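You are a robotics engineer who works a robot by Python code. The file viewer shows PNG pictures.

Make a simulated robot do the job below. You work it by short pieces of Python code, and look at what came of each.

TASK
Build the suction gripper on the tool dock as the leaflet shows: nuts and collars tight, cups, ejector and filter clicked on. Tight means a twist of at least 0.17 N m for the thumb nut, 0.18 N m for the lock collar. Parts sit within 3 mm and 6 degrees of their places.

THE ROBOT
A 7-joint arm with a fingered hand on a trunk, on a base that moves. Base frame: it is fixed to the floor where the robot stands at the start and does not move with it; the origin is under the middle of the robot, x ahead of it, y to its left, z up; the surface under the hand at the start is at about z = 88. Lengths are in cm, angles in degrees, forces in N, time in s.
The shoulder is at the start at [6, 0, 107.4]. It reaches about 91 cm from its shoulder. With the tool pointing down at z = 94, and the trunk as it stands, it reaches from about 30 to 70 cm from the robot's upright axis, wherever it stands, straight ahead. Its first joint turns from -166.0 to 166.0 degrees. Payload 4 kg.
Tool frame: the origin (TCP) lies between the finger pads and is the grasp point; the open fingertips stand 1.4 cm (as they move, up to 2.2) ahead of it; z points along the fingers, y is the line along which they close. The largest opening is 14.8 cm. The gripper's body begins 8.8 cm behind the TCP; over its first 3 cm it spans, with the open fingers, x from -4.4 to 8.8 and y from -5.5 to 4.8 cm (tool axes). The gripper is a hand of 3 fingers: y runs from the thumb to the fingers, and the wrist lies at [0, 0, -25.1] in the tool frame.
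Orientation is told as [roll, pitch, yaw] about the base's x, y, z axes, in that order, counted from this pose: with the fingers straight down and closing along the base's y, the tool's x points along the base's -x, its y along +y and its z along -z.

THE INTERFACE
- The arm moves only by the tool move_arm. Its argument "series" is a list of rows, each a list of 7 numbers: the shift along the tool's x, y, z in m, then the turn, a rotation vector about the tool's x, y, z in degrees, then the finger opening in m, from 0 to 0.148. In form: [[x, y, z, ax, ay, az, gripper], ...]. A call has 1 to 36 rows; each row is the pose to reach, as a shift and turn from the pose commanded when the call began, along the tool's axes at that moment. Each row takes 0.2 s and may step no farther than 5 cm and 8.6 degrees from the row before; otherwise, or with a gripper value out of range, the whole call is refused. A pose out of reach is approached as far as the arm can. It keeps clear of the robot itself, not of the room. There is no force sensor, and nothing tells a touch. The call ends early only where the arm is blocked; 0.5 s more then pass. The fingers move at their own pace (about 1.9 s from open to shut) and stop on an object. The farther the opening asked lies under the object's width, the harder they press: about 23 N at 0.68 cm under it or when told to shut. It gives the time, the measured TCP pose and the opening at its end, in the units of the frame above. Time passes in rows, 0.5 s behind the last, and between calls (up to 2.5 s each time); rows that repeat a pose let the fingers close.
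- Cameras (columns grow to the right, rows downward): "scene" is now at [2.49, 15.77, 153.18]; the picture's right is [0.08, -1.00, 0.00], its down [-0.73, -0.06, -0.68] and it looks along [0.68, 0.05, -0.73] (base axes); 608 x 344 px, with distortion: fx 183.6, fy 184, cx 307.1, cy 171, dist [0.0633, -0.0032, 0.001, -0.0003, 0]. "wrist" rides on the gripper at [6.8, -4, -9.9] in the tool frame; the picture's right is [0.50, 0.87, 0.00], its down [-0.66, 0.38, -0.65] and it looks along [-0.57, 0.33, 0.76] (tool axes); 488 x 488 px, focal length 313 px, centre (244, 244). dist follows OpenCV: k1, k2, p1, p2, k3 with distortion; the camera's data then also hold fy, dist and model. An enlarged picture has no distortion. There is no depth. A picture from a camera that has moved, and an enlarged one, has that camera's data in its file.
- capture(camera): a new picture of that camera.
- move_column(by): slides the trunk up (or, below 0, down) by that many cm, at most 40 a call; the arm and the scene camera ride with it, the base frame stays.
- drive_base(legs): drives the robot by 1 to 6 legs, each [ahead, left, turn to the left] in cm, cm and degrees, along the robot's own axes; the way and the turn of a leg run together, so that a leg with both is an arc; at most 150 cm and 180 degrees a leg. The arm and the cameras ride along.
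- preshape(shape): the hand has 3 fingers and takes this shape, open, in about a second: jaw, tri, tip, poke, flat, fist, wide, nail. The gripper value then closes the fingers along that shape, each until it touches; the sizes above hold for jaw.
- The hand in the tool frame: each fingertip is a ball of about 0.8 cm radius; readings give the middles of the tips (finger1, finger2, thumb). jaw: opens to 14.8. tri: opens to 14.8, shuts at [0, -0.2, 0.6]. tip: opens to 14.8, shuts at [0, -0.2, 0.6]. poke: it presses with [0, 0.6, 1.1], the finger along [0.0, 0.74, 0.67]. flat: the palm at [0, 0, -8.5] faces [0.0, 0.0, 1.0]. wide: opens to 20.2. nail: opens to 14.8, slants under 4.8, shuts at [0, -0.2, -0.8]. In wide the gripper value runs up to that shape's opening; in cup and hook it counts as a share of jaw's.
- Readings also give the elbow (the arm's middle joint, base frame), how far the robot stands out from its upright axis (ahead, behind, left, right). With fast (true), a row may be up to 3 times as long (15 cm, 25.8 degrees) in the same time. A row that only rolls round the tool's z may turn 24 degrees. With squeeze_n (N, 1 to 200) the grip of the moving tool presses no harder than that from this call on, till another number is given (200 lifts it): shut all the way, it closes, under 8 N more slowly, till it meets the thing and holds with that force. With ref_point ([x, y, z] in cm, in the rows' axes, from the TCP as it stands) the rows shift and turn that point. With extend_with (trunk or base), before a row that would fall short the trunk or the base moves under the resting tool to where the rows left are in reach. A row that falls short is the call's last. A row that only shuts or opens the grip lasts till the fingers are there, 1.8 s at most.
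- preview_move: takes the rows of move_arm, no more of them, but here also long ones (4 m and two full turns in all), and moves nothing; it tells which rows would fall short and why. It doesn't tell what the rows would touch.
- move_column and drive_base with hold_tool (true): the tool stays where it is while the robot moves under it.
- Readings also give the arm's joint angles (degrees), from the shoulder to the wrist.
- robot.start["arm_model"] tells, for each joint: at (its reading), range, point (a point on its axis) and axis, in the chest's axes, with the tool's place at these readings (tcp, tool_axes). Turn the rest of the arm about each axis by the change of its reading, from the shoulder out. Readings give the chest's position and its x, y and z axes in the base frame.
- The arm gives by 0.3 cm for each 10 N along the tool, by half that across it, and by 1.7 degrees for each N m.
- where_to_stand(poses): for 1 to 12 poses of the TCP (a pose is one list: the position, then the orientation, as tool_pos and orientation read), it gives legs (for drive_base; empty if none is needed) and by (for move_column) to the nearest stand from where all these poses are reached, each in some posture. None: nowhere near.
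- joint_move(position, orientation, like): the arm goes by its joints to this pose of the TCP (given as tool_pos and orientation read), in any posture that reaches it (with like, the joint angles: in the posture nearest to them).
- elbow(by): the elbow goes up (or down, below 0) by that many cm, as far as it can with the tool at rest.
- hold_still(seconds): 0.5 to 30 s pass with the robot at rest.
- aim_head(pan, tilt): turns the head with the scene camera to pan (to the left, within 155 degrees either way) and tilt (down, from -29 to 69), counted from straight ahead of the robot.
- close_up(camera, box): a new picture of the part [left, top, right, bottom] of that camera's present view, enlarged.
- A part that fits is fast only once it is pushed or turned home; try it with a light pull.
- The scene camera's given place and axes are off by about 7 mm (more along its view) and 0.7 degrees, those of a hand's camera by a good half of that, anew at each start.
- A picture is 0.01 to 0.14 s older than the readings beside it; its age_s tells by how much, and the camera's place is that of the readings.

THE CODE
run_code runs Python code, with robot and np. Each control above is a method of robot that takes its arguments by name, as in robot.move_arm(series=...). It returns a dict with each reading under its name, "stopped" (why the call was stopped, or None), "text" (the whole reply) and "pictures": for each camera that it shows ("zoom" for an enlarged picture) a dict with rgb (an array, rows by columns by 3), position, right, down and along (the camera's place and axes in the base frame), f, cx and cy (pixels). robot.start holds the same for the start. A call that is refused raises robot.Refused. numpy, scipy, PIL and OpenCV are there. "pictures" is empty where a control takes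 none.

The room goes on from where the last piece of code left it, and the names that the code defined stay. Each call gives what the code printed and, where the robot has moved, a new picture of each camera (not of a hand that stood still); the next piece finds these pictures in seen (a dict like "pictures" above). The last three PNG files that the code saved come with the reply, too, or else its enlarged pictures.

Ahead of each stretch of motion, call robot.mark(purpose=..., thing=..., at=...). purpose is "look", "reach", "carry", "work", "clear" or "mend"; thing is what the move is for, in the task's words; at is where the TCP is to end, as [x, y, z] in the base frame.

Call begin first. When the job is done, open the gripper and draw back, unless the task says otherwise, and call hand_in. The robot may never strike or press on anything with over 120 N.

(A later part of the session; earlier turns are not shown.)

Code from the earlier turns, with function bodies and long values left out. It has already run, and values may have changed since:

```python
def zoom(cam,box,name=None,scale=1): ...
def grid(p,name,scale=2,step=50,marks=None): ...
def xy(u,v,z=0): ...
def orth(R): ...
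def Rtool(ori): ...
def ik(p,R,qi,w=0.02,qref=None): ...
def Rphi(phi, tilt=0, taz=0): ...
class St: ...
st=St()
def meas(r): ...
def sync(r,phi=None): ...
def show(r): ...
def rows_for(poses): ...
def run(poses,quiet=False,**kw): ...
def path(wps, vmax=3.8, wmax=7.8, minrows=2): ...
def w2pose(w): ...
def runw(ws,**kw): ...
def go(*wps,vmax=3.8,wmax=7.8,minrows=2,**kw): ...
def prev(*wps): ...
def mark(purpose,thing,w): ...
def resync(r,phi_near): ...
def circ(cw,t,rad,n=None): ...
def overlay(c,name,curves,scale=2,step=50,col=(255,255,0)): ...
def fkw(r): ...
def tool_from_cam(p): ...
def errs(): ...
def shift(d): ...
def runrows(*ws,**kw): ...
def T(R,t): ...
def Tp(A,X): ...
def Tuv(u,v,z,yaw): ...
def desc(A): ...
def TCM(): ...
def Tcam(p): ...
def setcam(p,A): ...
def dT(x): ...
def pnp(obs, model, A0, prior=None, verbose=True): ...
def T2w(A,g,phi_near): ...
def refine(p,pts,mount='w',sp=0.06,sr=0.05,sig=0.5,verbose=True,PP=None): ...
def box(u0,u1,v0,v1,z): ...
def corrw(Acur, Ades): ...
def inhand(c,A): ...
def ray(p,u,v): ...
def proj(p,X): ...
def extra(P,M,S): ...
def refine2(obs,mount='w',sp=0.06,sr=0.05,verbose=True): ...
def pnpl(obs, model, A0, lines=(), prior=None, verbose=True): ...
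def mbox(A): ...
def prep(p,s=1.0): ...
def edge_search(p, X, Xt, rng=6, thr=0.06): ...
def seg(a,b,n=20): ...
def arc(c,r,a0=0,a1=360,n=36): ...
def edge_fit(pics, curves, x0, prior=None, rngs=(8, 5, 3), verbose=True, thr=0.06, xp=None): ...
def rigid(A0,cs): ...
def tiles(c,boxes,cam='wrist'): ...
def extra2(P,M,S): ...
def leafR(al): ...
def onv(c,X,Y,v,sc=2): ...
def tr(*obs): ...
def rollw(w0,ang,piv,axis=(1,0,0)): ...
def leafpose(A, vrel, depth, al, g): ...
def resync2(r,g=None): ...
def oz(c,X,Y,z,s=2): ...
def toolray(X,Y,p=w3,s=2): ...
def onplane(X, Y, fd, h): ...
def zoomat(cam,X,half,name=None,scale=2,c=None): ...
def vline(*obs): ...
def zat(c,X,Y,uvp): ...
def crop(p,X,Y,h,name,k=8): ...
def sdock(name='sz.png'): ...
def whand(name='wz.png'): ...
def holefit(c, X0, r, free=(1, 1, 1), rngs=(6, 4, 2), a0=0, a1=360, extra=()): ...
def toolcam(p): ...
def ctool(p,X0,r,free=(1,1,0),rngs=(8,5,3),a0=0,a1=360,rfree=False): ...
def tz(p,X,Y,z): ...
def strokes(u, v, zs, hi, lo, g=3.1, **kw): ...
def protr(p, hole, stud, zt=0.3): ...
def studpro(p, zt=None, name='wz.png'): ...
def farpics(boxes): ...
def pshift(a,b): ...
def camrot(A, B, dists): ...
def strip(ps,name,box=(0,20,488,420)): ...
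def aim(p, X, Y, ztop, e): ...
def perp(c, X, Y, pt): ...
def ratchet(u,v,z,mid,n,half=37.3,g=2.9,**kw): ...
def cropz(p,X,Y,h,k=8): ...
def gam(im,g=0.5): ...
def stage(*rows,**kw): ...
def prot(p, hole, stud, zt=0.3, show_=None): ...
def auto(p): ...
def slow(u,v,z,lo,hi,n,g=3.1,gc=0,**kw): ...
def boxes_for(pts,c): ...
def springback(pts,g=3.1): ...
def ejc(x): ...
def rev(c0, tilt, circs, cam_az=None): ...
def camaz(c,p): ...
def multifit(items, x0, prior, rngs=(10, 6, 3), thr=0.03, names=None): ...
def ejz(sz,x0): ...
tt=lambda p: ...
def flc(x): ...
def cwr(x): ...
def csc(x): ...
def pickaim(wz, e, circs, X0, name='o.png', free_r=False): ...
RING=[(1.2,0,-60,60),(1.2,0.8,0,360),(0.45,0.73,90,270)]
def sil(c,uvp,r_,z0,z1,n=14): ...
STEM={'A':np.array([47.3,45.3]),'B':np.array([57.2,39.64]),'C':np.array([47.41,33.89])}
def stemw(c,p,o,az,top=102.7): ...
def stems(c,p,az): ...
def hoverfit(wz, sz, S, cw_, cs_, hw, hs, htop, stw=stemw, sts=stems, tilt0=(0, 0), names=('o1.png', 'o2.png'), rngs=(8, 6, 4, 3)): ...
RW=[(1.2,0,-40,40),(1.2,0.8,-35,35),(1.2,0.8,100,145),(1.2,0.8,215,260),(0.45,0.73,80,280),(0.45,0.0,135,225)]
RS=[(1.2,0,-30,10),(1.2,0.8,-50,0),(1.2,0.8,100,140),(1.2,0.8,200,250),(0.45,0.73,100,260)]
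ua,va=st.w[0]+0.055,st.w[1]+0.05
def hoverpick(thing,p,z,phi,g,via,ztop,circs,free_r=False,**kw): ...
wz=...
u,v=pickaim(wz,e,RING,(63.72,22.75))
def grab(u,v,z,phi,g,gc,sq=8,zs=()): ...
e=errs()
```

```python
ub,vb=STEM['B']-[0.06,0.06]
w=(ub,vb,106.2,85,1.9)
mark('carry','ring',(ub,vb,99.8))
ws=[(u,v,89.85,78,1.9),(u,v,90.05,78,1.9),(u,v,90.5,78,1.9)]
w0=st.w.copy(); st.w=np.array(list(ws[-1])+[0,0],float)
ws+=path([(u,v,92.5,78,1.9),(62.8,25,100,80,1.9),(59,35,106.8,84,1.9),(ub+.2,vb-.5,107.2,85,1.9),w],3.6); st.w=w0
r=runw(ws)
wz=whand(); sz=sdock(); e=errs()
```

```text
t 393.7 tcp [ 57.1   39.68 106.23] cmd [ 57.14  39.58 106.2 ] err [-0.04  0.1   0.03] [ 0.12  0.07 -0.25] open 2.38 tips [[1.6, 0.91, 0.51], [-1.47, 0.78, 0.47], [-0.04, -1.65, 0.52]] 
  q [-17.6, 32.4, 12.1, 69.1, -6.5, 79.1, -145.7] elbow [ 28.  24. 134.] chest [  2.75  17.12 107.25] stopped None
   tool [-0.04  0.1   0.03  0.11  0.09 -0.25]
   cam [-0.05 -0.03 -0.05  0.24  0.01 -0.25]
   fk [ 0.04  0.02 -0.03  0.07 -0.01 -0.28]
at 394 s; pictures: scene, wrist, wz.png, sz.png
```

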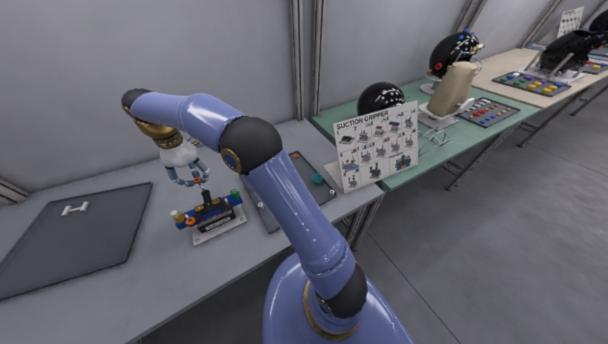

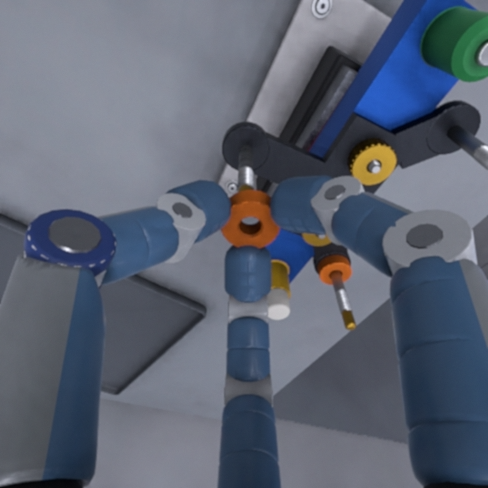

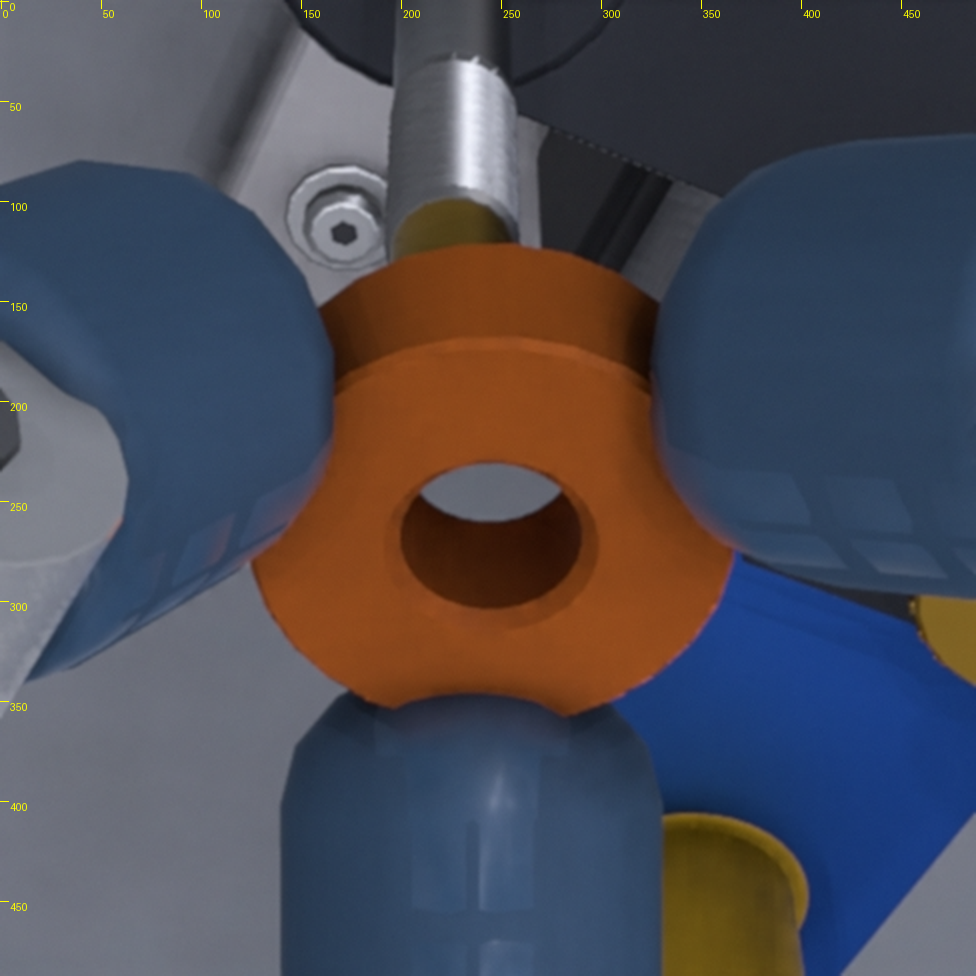

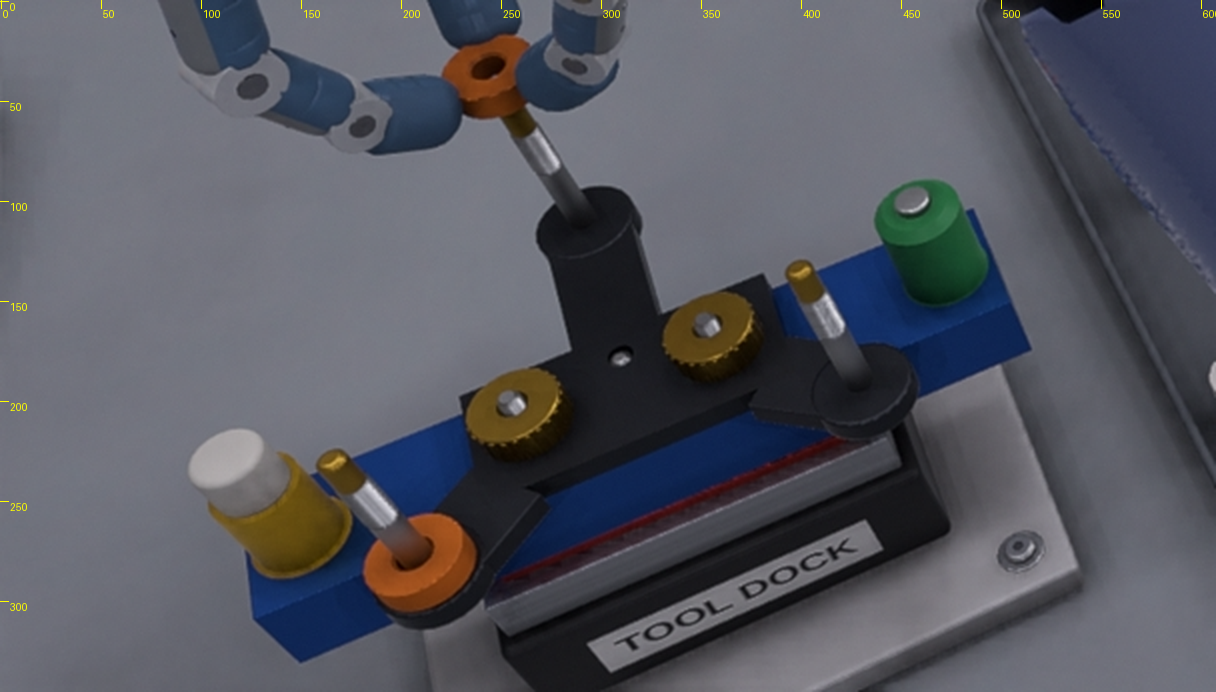

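```python
x=hoverfit(wz,sz,STEM['B'],RW,RS,(492,545),(487,66),0.8)
```

```text
fit n 43 inliers 30
  fit n 222 inliers 178
  foot [ 57.22  39.55 104.81] lean [ 0.6 -1.1] stem [57.38 39.67] wrist off [-0.23  0.08  0.06] | offset at foot [-0.166 -0.12 ]
at 394 s; pictures: fit.png
```

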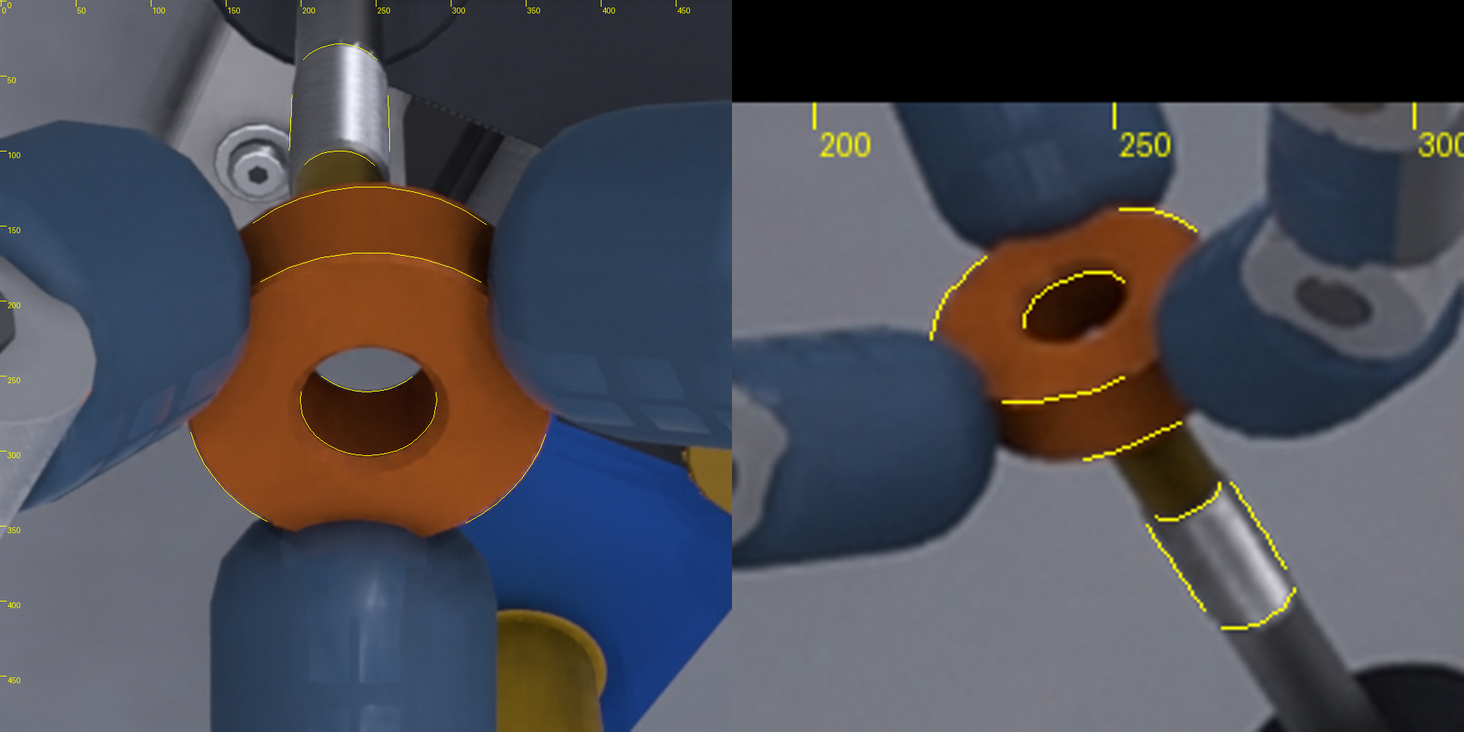

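```python
ub,vb=st.w[0]+0.16,st.w[1]+0.12
r=runrows(*[(ub,vb,z,85,1.9) for z in (105.9,105.5,105.1,104.6,104.0,103.3)])
wz=whand(); sz=sdock(); e=errs()
```

```text
t 395.3 tcp [ 57.26  39.82 103.18] cmd [ 57.3  39.7 103.3] err [-0.04  0.12 -0.12] [ 0.12  0.07 -0.15] open 2.21 tips [[1.5, 0.91, 0.38], [-1.32, 0.88, 0.42], [0.0, -1.44, 0.49]] 
  q [-17.5, 33.8, 12.2, 72.0, -6.9, 74.9, -145.4] elbow [ 29.  24. 133.] chest [  2.75  17.11 107.26] stopped None
   tool [-0.04  0.12 -0.12  0.11  0.09 -0.15]
   cam [ 0.07  0.11 -0.01  0.11  0.05 -0.17]
   fk [ 0.13  0.1  -0.02  0.07  0.03 -0.18]
at 395 s; pictures: scene, wrist, wz.png, sz.png
```

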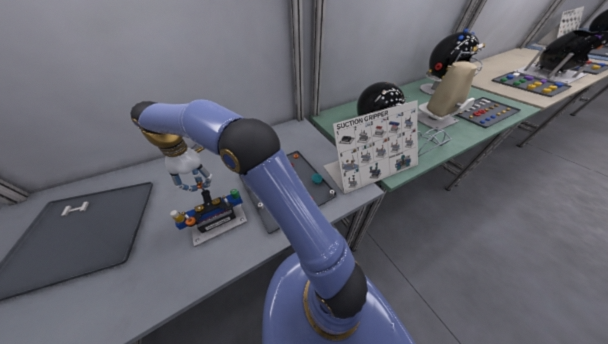

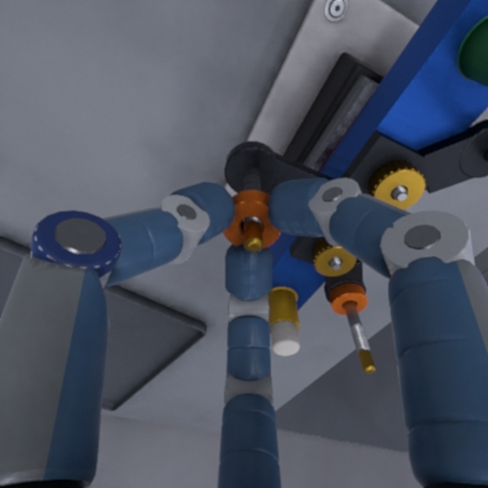

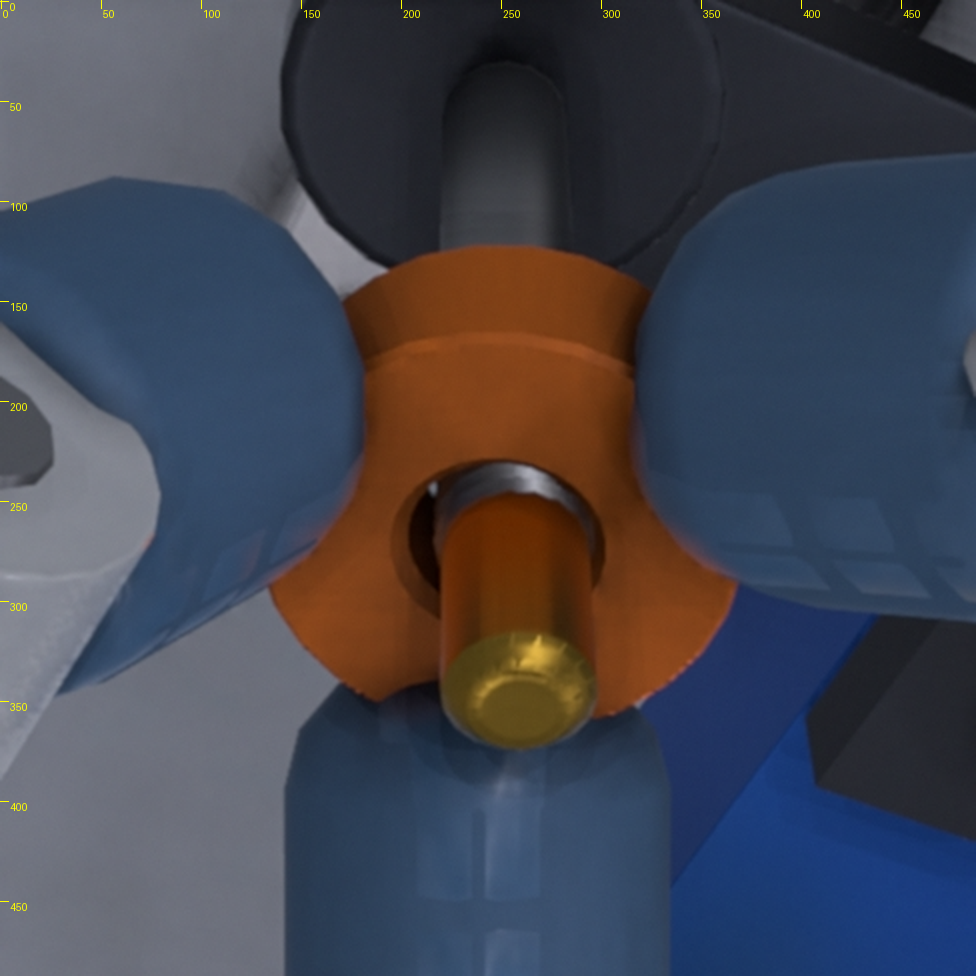

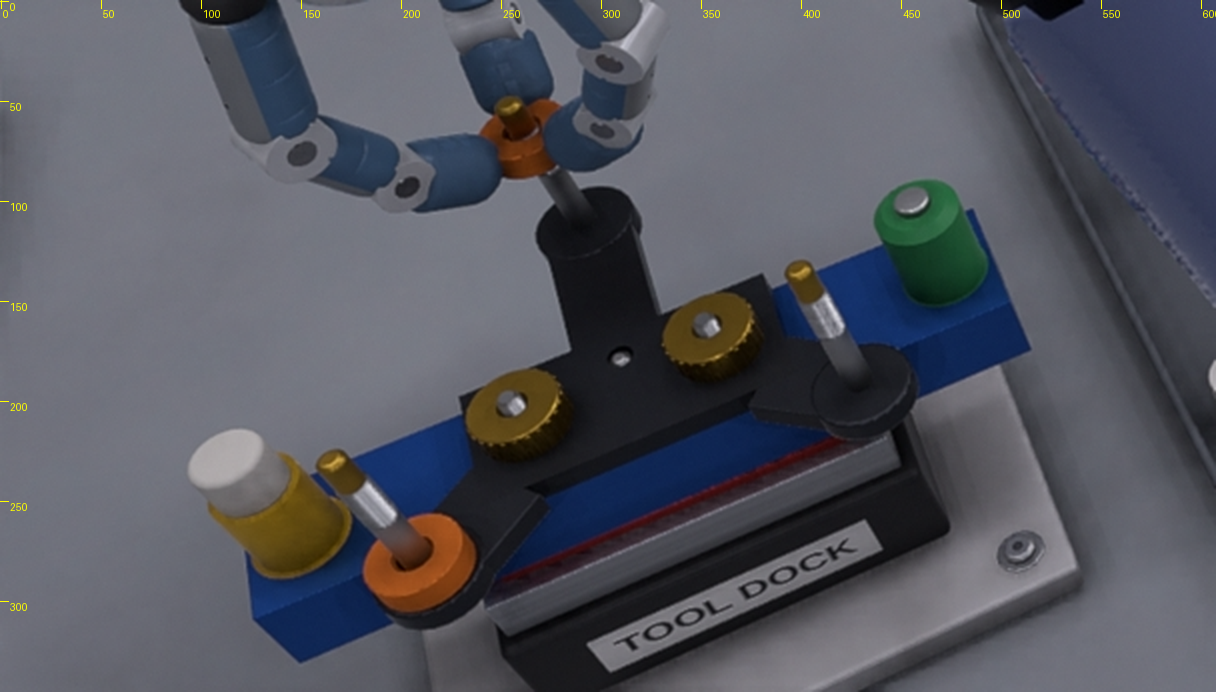

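```python
ub-=0.07; vb-=0.03
r=runrows(*[(ub,vb,z,85,1.9) for z in (102.7,101.8,100.9,100.3,100.05)])
g=whand(None)
mark('clear','ring',(ub,vb,106))
r=runrows((ub,vb,100.05,85,3.2),quiet=True); g2=whand(None); strip([g,g2],'seq.png',(0,0,488,488))
P3=(67.5,-2.2)
wz,e=hoverpick('ring',P3,92.4,52,3.4,[(ub,vb,103,85,3.3),(ub,vb,105.6,84,3.4),(59.5,34,106.8,80,3.4),(64.5,12,102,62,3.4),(67.1,-1,96,54,3.4)],89.5,RING)
u,v=pickaim(wz,e,RING,P3); sz17=sdock(None)
```

```text
t 396.7 tcp [ 57.29  39.79 100.2 ] cmd [ 57.23  39.67 100.05] err [0.06 0.12 0.15] [ 0.14 -0.25 -0.15] open 2.07 tips [[1.31, 0.81, 0.33], [-1.2, 0.68, 0.39], [0.05, -1.22, 0.32]] 
  q [-17.2, 34.7, 12.3, 76.0, -7.3, 69.8, -145.0] elbow [ 29.  25. 133.] chest [  2.72  17.1  107.26] stopped None
t 401.4 tcp [67.6  -2.18 92.25] cmd [67.4  -2.25 92.4 ] err [ 0.2   0.07 -0.15] [-0.01 -0.14  0.15] open 3.3 tips [[2.27, 1.26, 0.59], [-2.19, 1.2, 0.61], [0.01, -2.48, 0.71]] 
  q [19.0, 56.0, 2.3, 50.6, -2.0, 73.4, -159.3] elbow [ 37.   7. 123.] chest [  2.72  17.18 107.2 ] stopped None
   tool [ 0.2   0.07 -0.15  0.02 -0.14  0.15]
   cam [ 0.29  0.13  0.05  0.03 -0.02  0.14]
   fk [ 0.25  0.17 -0.2  -0.02 -0.01  0.09]
  fit n 82 inliers 79
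  part [67.488 -2.248  0.986  1.   ]
  in tool [0.23 0.08 2.8 ] move [-0.16 -0.16]
at 401 s; pictures: scene, wrist, seq.png, wf.png, o.png
```

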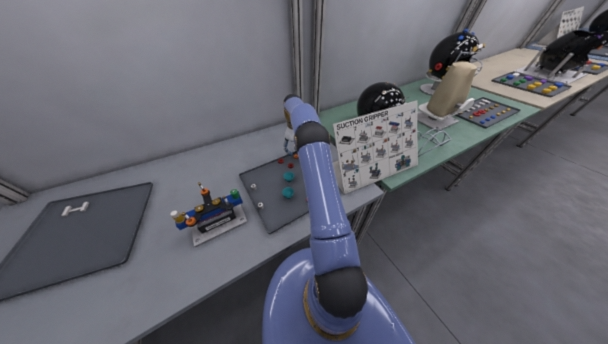

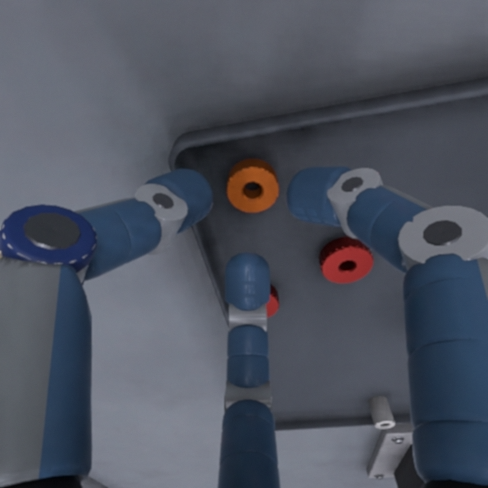

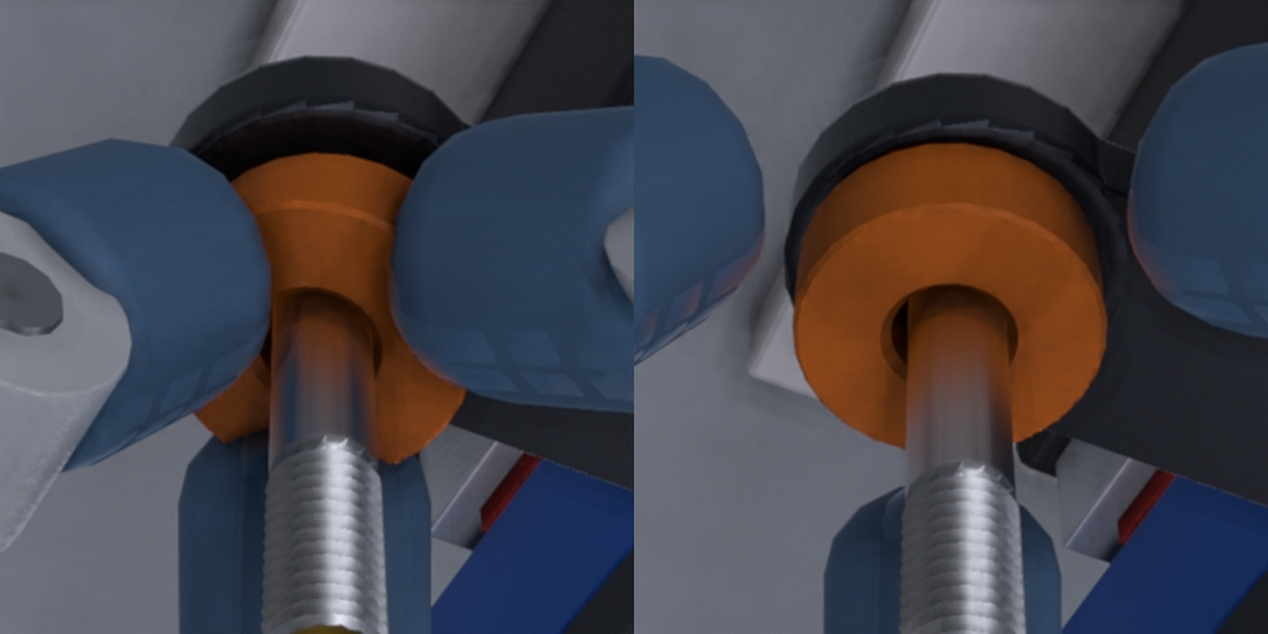

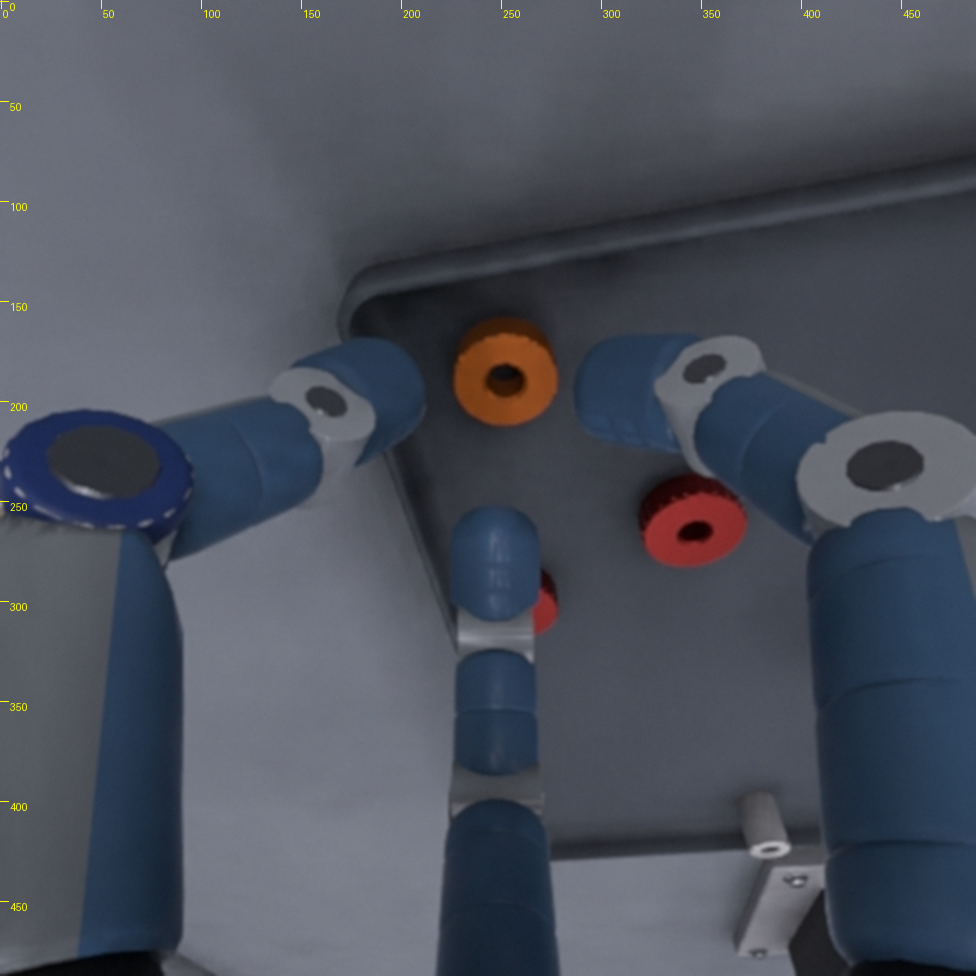

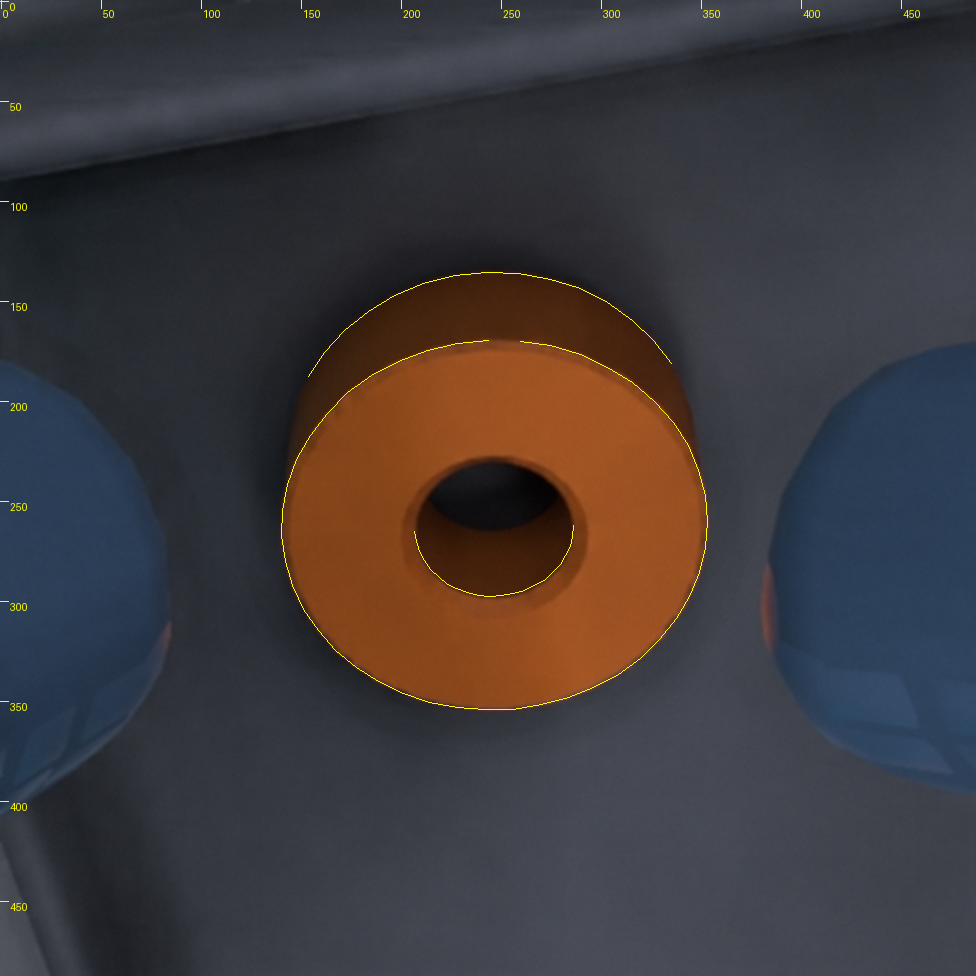

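```python
def lift(u,v,z,phi,g,wps,vmax=3.7,**kw):
    ws=[(u,v,z+dz,phi,g) for dz in (0.1,0.3,0.75)]
    w0=st.w.copy(); st.w=np.array(list(ws[-1])+[0,0],float)
    ws+=path([(u,v,z+2.8,phi,g)]+list(wps),vmax); st.w=w0
    return runw(ws,**kw)
g1=grab(u,v,89.8,52,3.4,1.9)
uc,vc=STEM['C']+[0.08,0.0]
w=(uc,vc,106.2,85,1.9)
mark('carry','ring',(uc,vc,101))
r=lift(u,v,89.8,52,1.9,[(64,4,99.5,58,1.9),(53,24,106.6,77,1.9),(uc+.4,vc-.8,107.2,84.5,1.9),w])
wz=whand(); sz=sdock(); e=errs()
```

```text
t 402.7 tcp [67.28 -2.33 89.95] cmd [67.24 -2.41 89.8 ] err [0.04 0.08 0.15] [-0.08 -0.21  0.15] open 3.36 tips [[2.22, 1.19, 0.67], [-2.19, 1.2, 0.61], [0.01, -2.48, 0.71]] 
  q [19.4, 56.7, 2.4, 53.7, -2.2, 69.6, -159.5] elbow [ 37.   7. 122.] chest [  2.67  17.21 107.21] stopped None
t 403.4 tcp [67.33 -2.38 89.95] cmd [67.24 -2.41 89.8 ] err [0.09 0.04 0.15] [-0.23 -0.34  0.15] open 2.24 tips [[1.69, 0.94, 0.58], [-1.65, 1.02, 0.6], [0.01, -1.91, 0.61]] 
  q [19.4, 56.6, 2.4, 53.8, -2.2, 69.3, -159.5] elbow [ 37.   7. 122.] chest [  2.68  17.2  107.2 ] stopped None
t 407.6 tcp [ 47.4   34.13 105.92] cmd [ 47.49  33.89 106.2 ] err [-0.09  0.24 -0.28] [0.15 0.17 0.05] open 2.21 tips [[1.36, 0.72, 0.44], [-1.59, 0.9, 0.55], [0.03, -1.71, 0.51]] 
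  q [-7.7, 13.1, 18.8, 98.6, -4.4, 69.2, -147.5] elbow [ 19.  20. 139.] chest [  2.71  17.2  107.16] stopped None
   tool [-0.09  0.24 -0.28  0.12  0.19  0.05]
   cam [-0.11  0.18 -0.2   0.04  0.28  0.06]
   fk [-0.06  0.26 -0.27 -0.01  0.19  0.06]
at 408 s; pictures: scene, wrist, g.png, wz.png, sz.png
```

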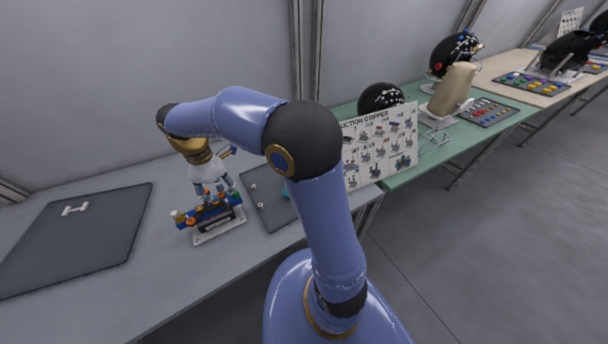

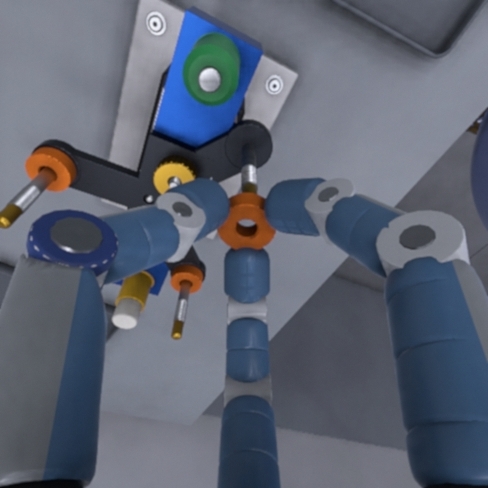

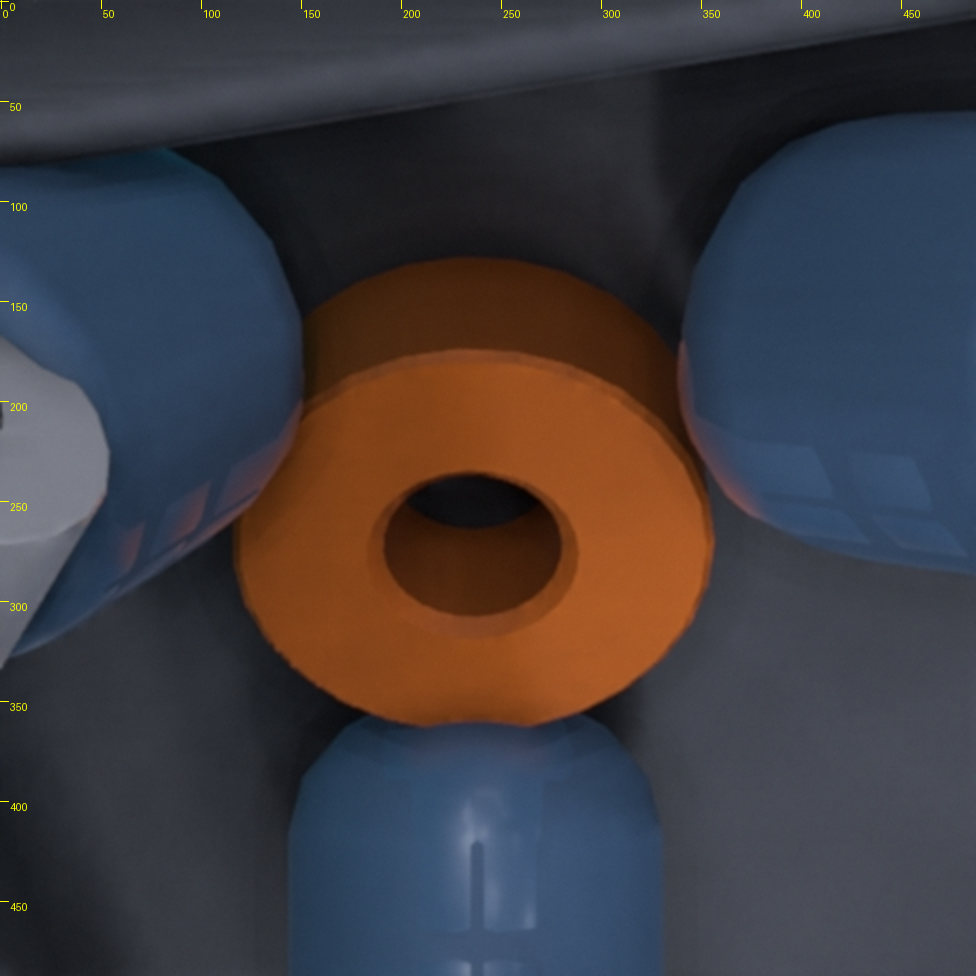

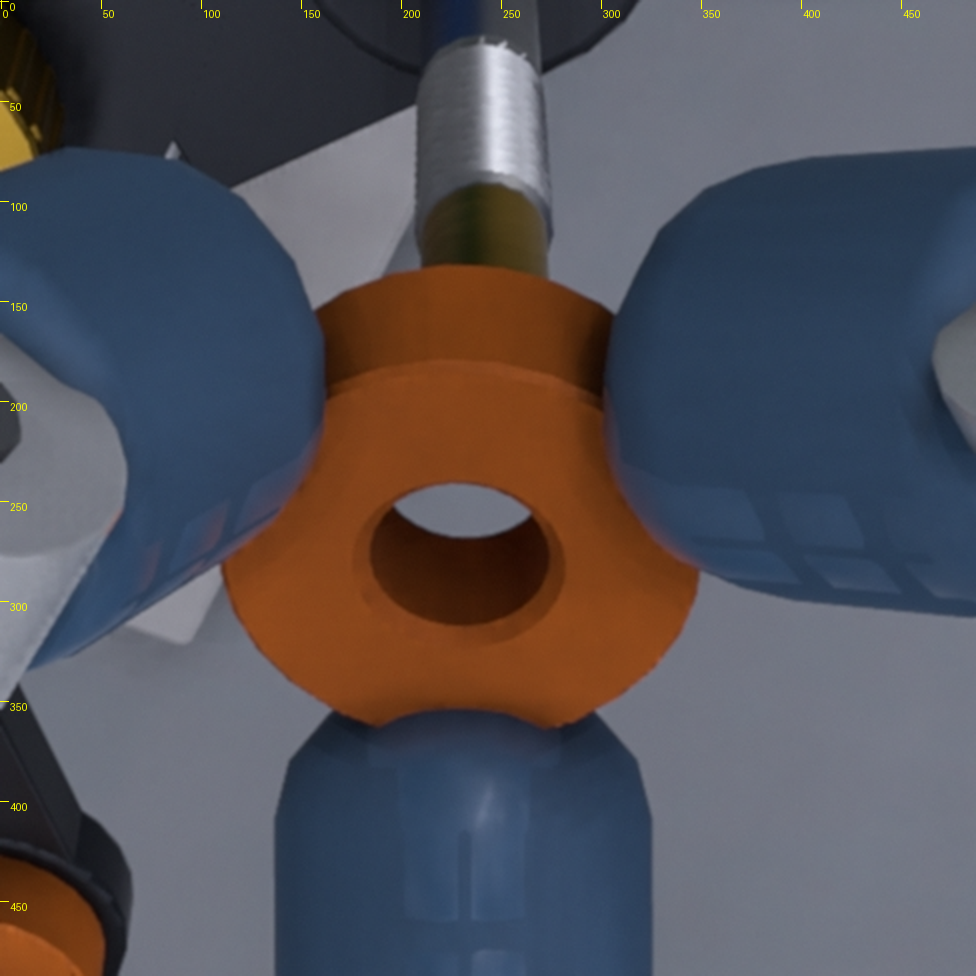

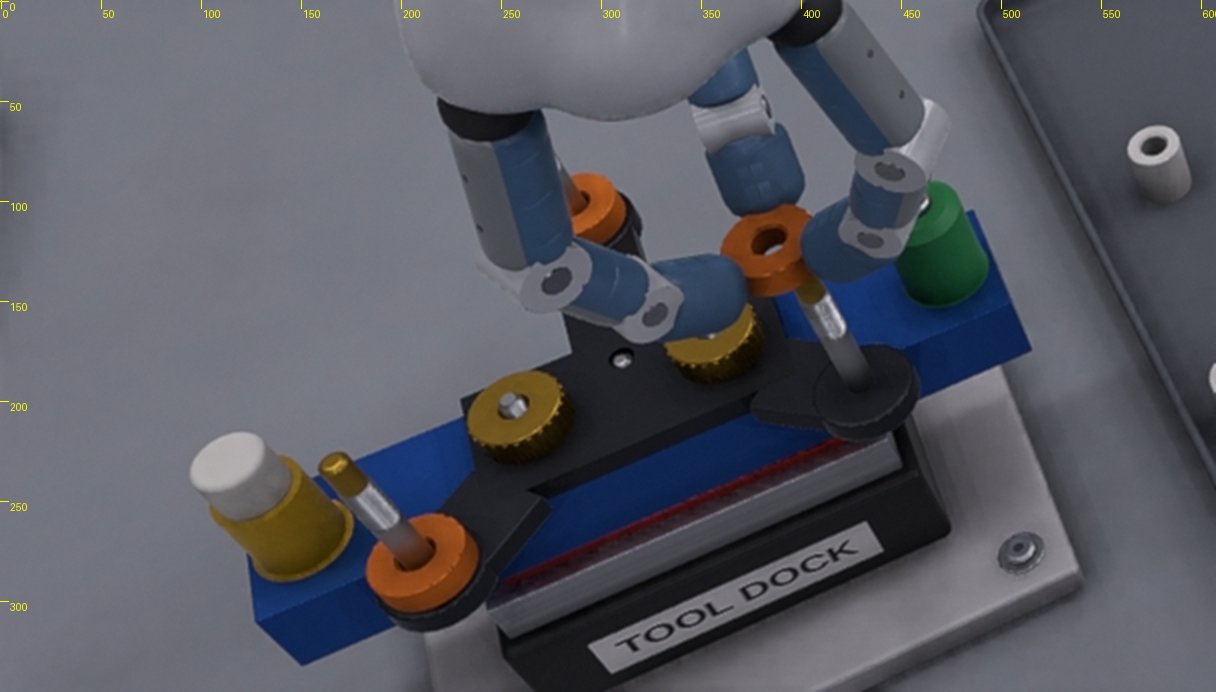

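```python
x=hoverfit(wz,sz,STEM['C'],RW,RS,(460,563),(769,240),0.8)
```

```text
fit n 48 inliers 23
  fit n 223 inliers 191
  foot [ 47.4   34.17 104.65] lean [2.4 0.5] stem [47.41 33.87] wrist off [-0.08  0.15  0.05] | offset at foot [-0.01   0.306]
at 408 s; pictures: fit.png
```

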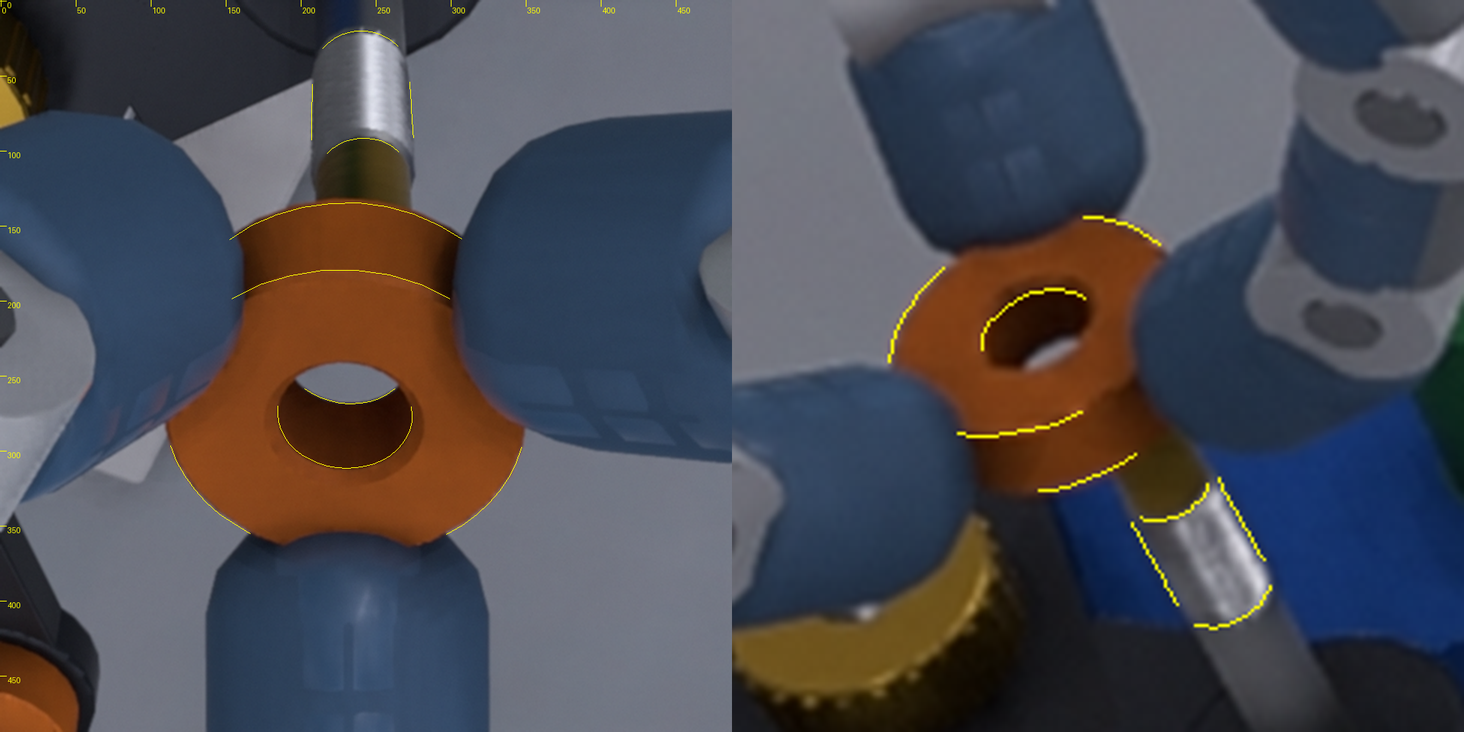

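```python
uc,vc=st.w[0],st.w[1]-0.25
r=runrows((uc,vc,106.05,85,1.9),(uc,vc,105.85,85,1.9))
wz=whand(None); sz=sdock(None)
x=hoverfit(wz,sz,STEM['C'],RW,RS,(460,563),(777,246),0.8,tilt0=(2.4,0.5))
```

```text
t 408.2 tcp [ 47.54  33.73 105.69] cmd [ 47.49  33.64 105.85] err [ 0.05  0.09 -0.16] [0.15 0.17 0.05] open 2.21 tips [[1.36, 0.72, 0.44], [-1.59, 0.9, 0.55], [0.03, -1.71, 0.51]] 
  q [-7.3, 13.2, 18.6, 99.0, -4.3, 68.7, -148.0] elbow [ 19.  20. 139.] chest [  2.71  17.21 107.16] stopped None
  fit n 47 inliers 27
  fit n 210 inliers 185
  foot [ 47.56  33.81 104.4 ] lean [2.1 1.9] stem [47.42 33.86] wrist off [-0.16  0.29 -0.05] | offset at foot [ 0.137 -0.047]
at 408 s; pictures: scene, wrist, fit.png
```

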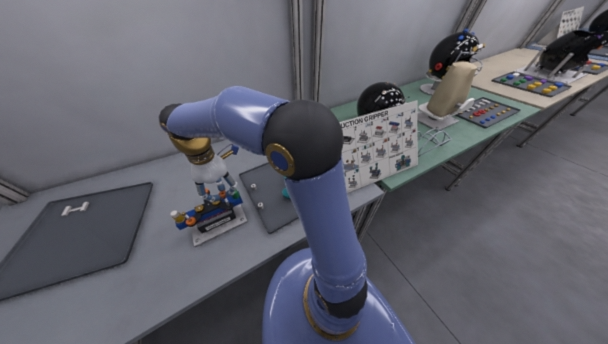

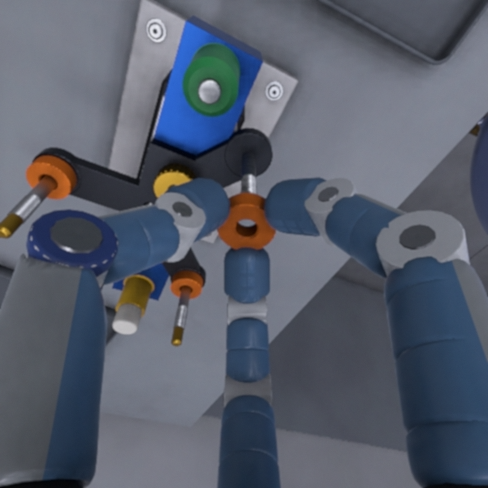

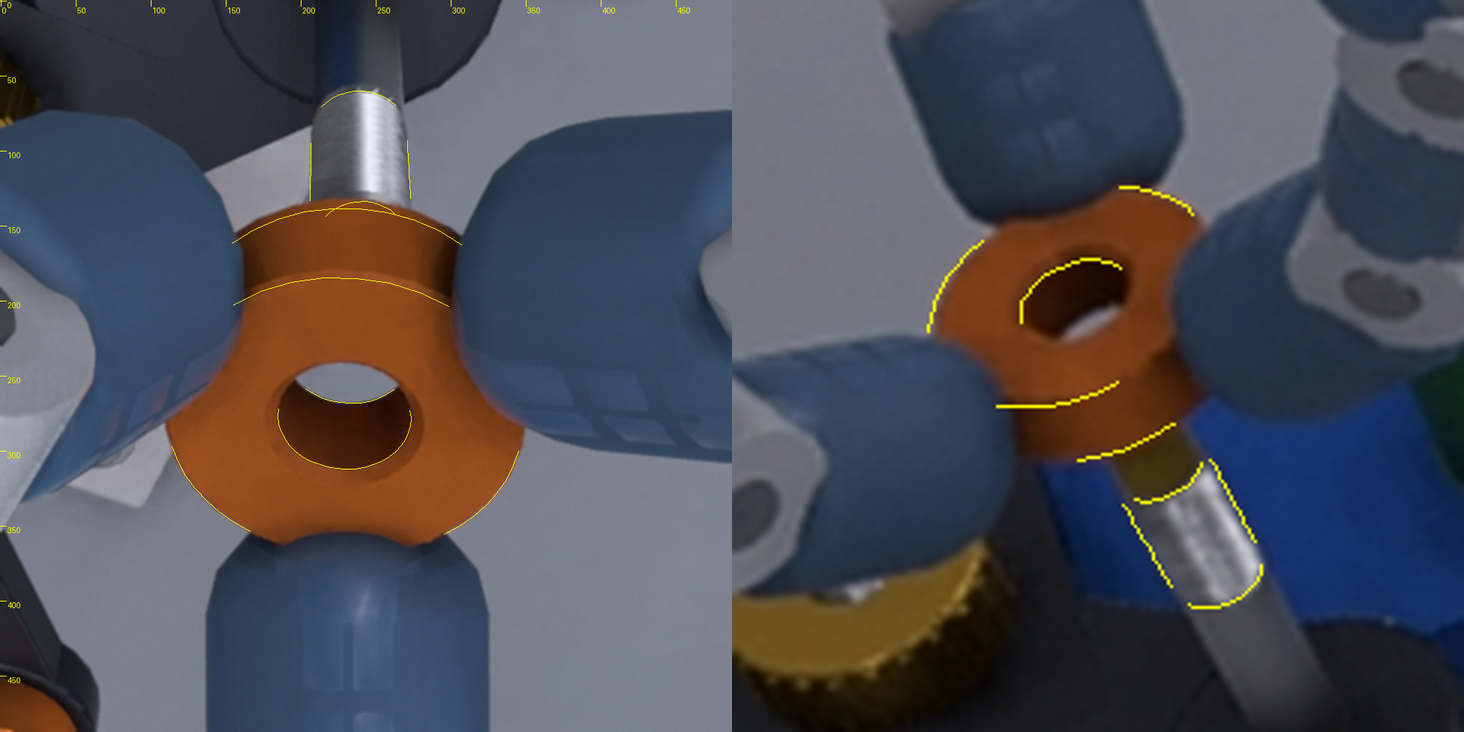

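```python
import inspect
uc2,vc2=47.49-0.10,33.64+0.03
mark('carry','spacer ring',(uc2,vc2,102))
r=runrows(*[(uc2,vc2,z,85,1.9) for z in (105.5,105.1,104.6,104.0,103.3,102.6,102.0)])
errs(); whand('g.png'); sdock('s.png')
```

```text
t 410.1 tcp [ 47.41  33.68 101.87] cmd [ 47.39  33.67 102.  ] err [ 0.02  0.01 -0.13] [0.17 0.26 0.05] open 2.13 tips [[1.36, 0.72, 0.44], [-1.51, 0.78, 0.48], [0.0, -1.59, 0.52]] 
  q [-7.5, 15.2, 18.5, 103.4, -5.3, 62.5, -147.2] elbow [ 21.  20. 139.] chest [  2.71  17.2  107.16] stopped None
   tool [ 0.02  0.01 -0.13  0.13  0.29  0.05]
   cam [ 0.1   0.09 -0.04  0.07  0.3  -0.02]
   fk [ 0.09  0.08 -0.16 -0.05  0.26  0.01]
at 410 s; pictures: scene, wrist, g.png, s.png
```

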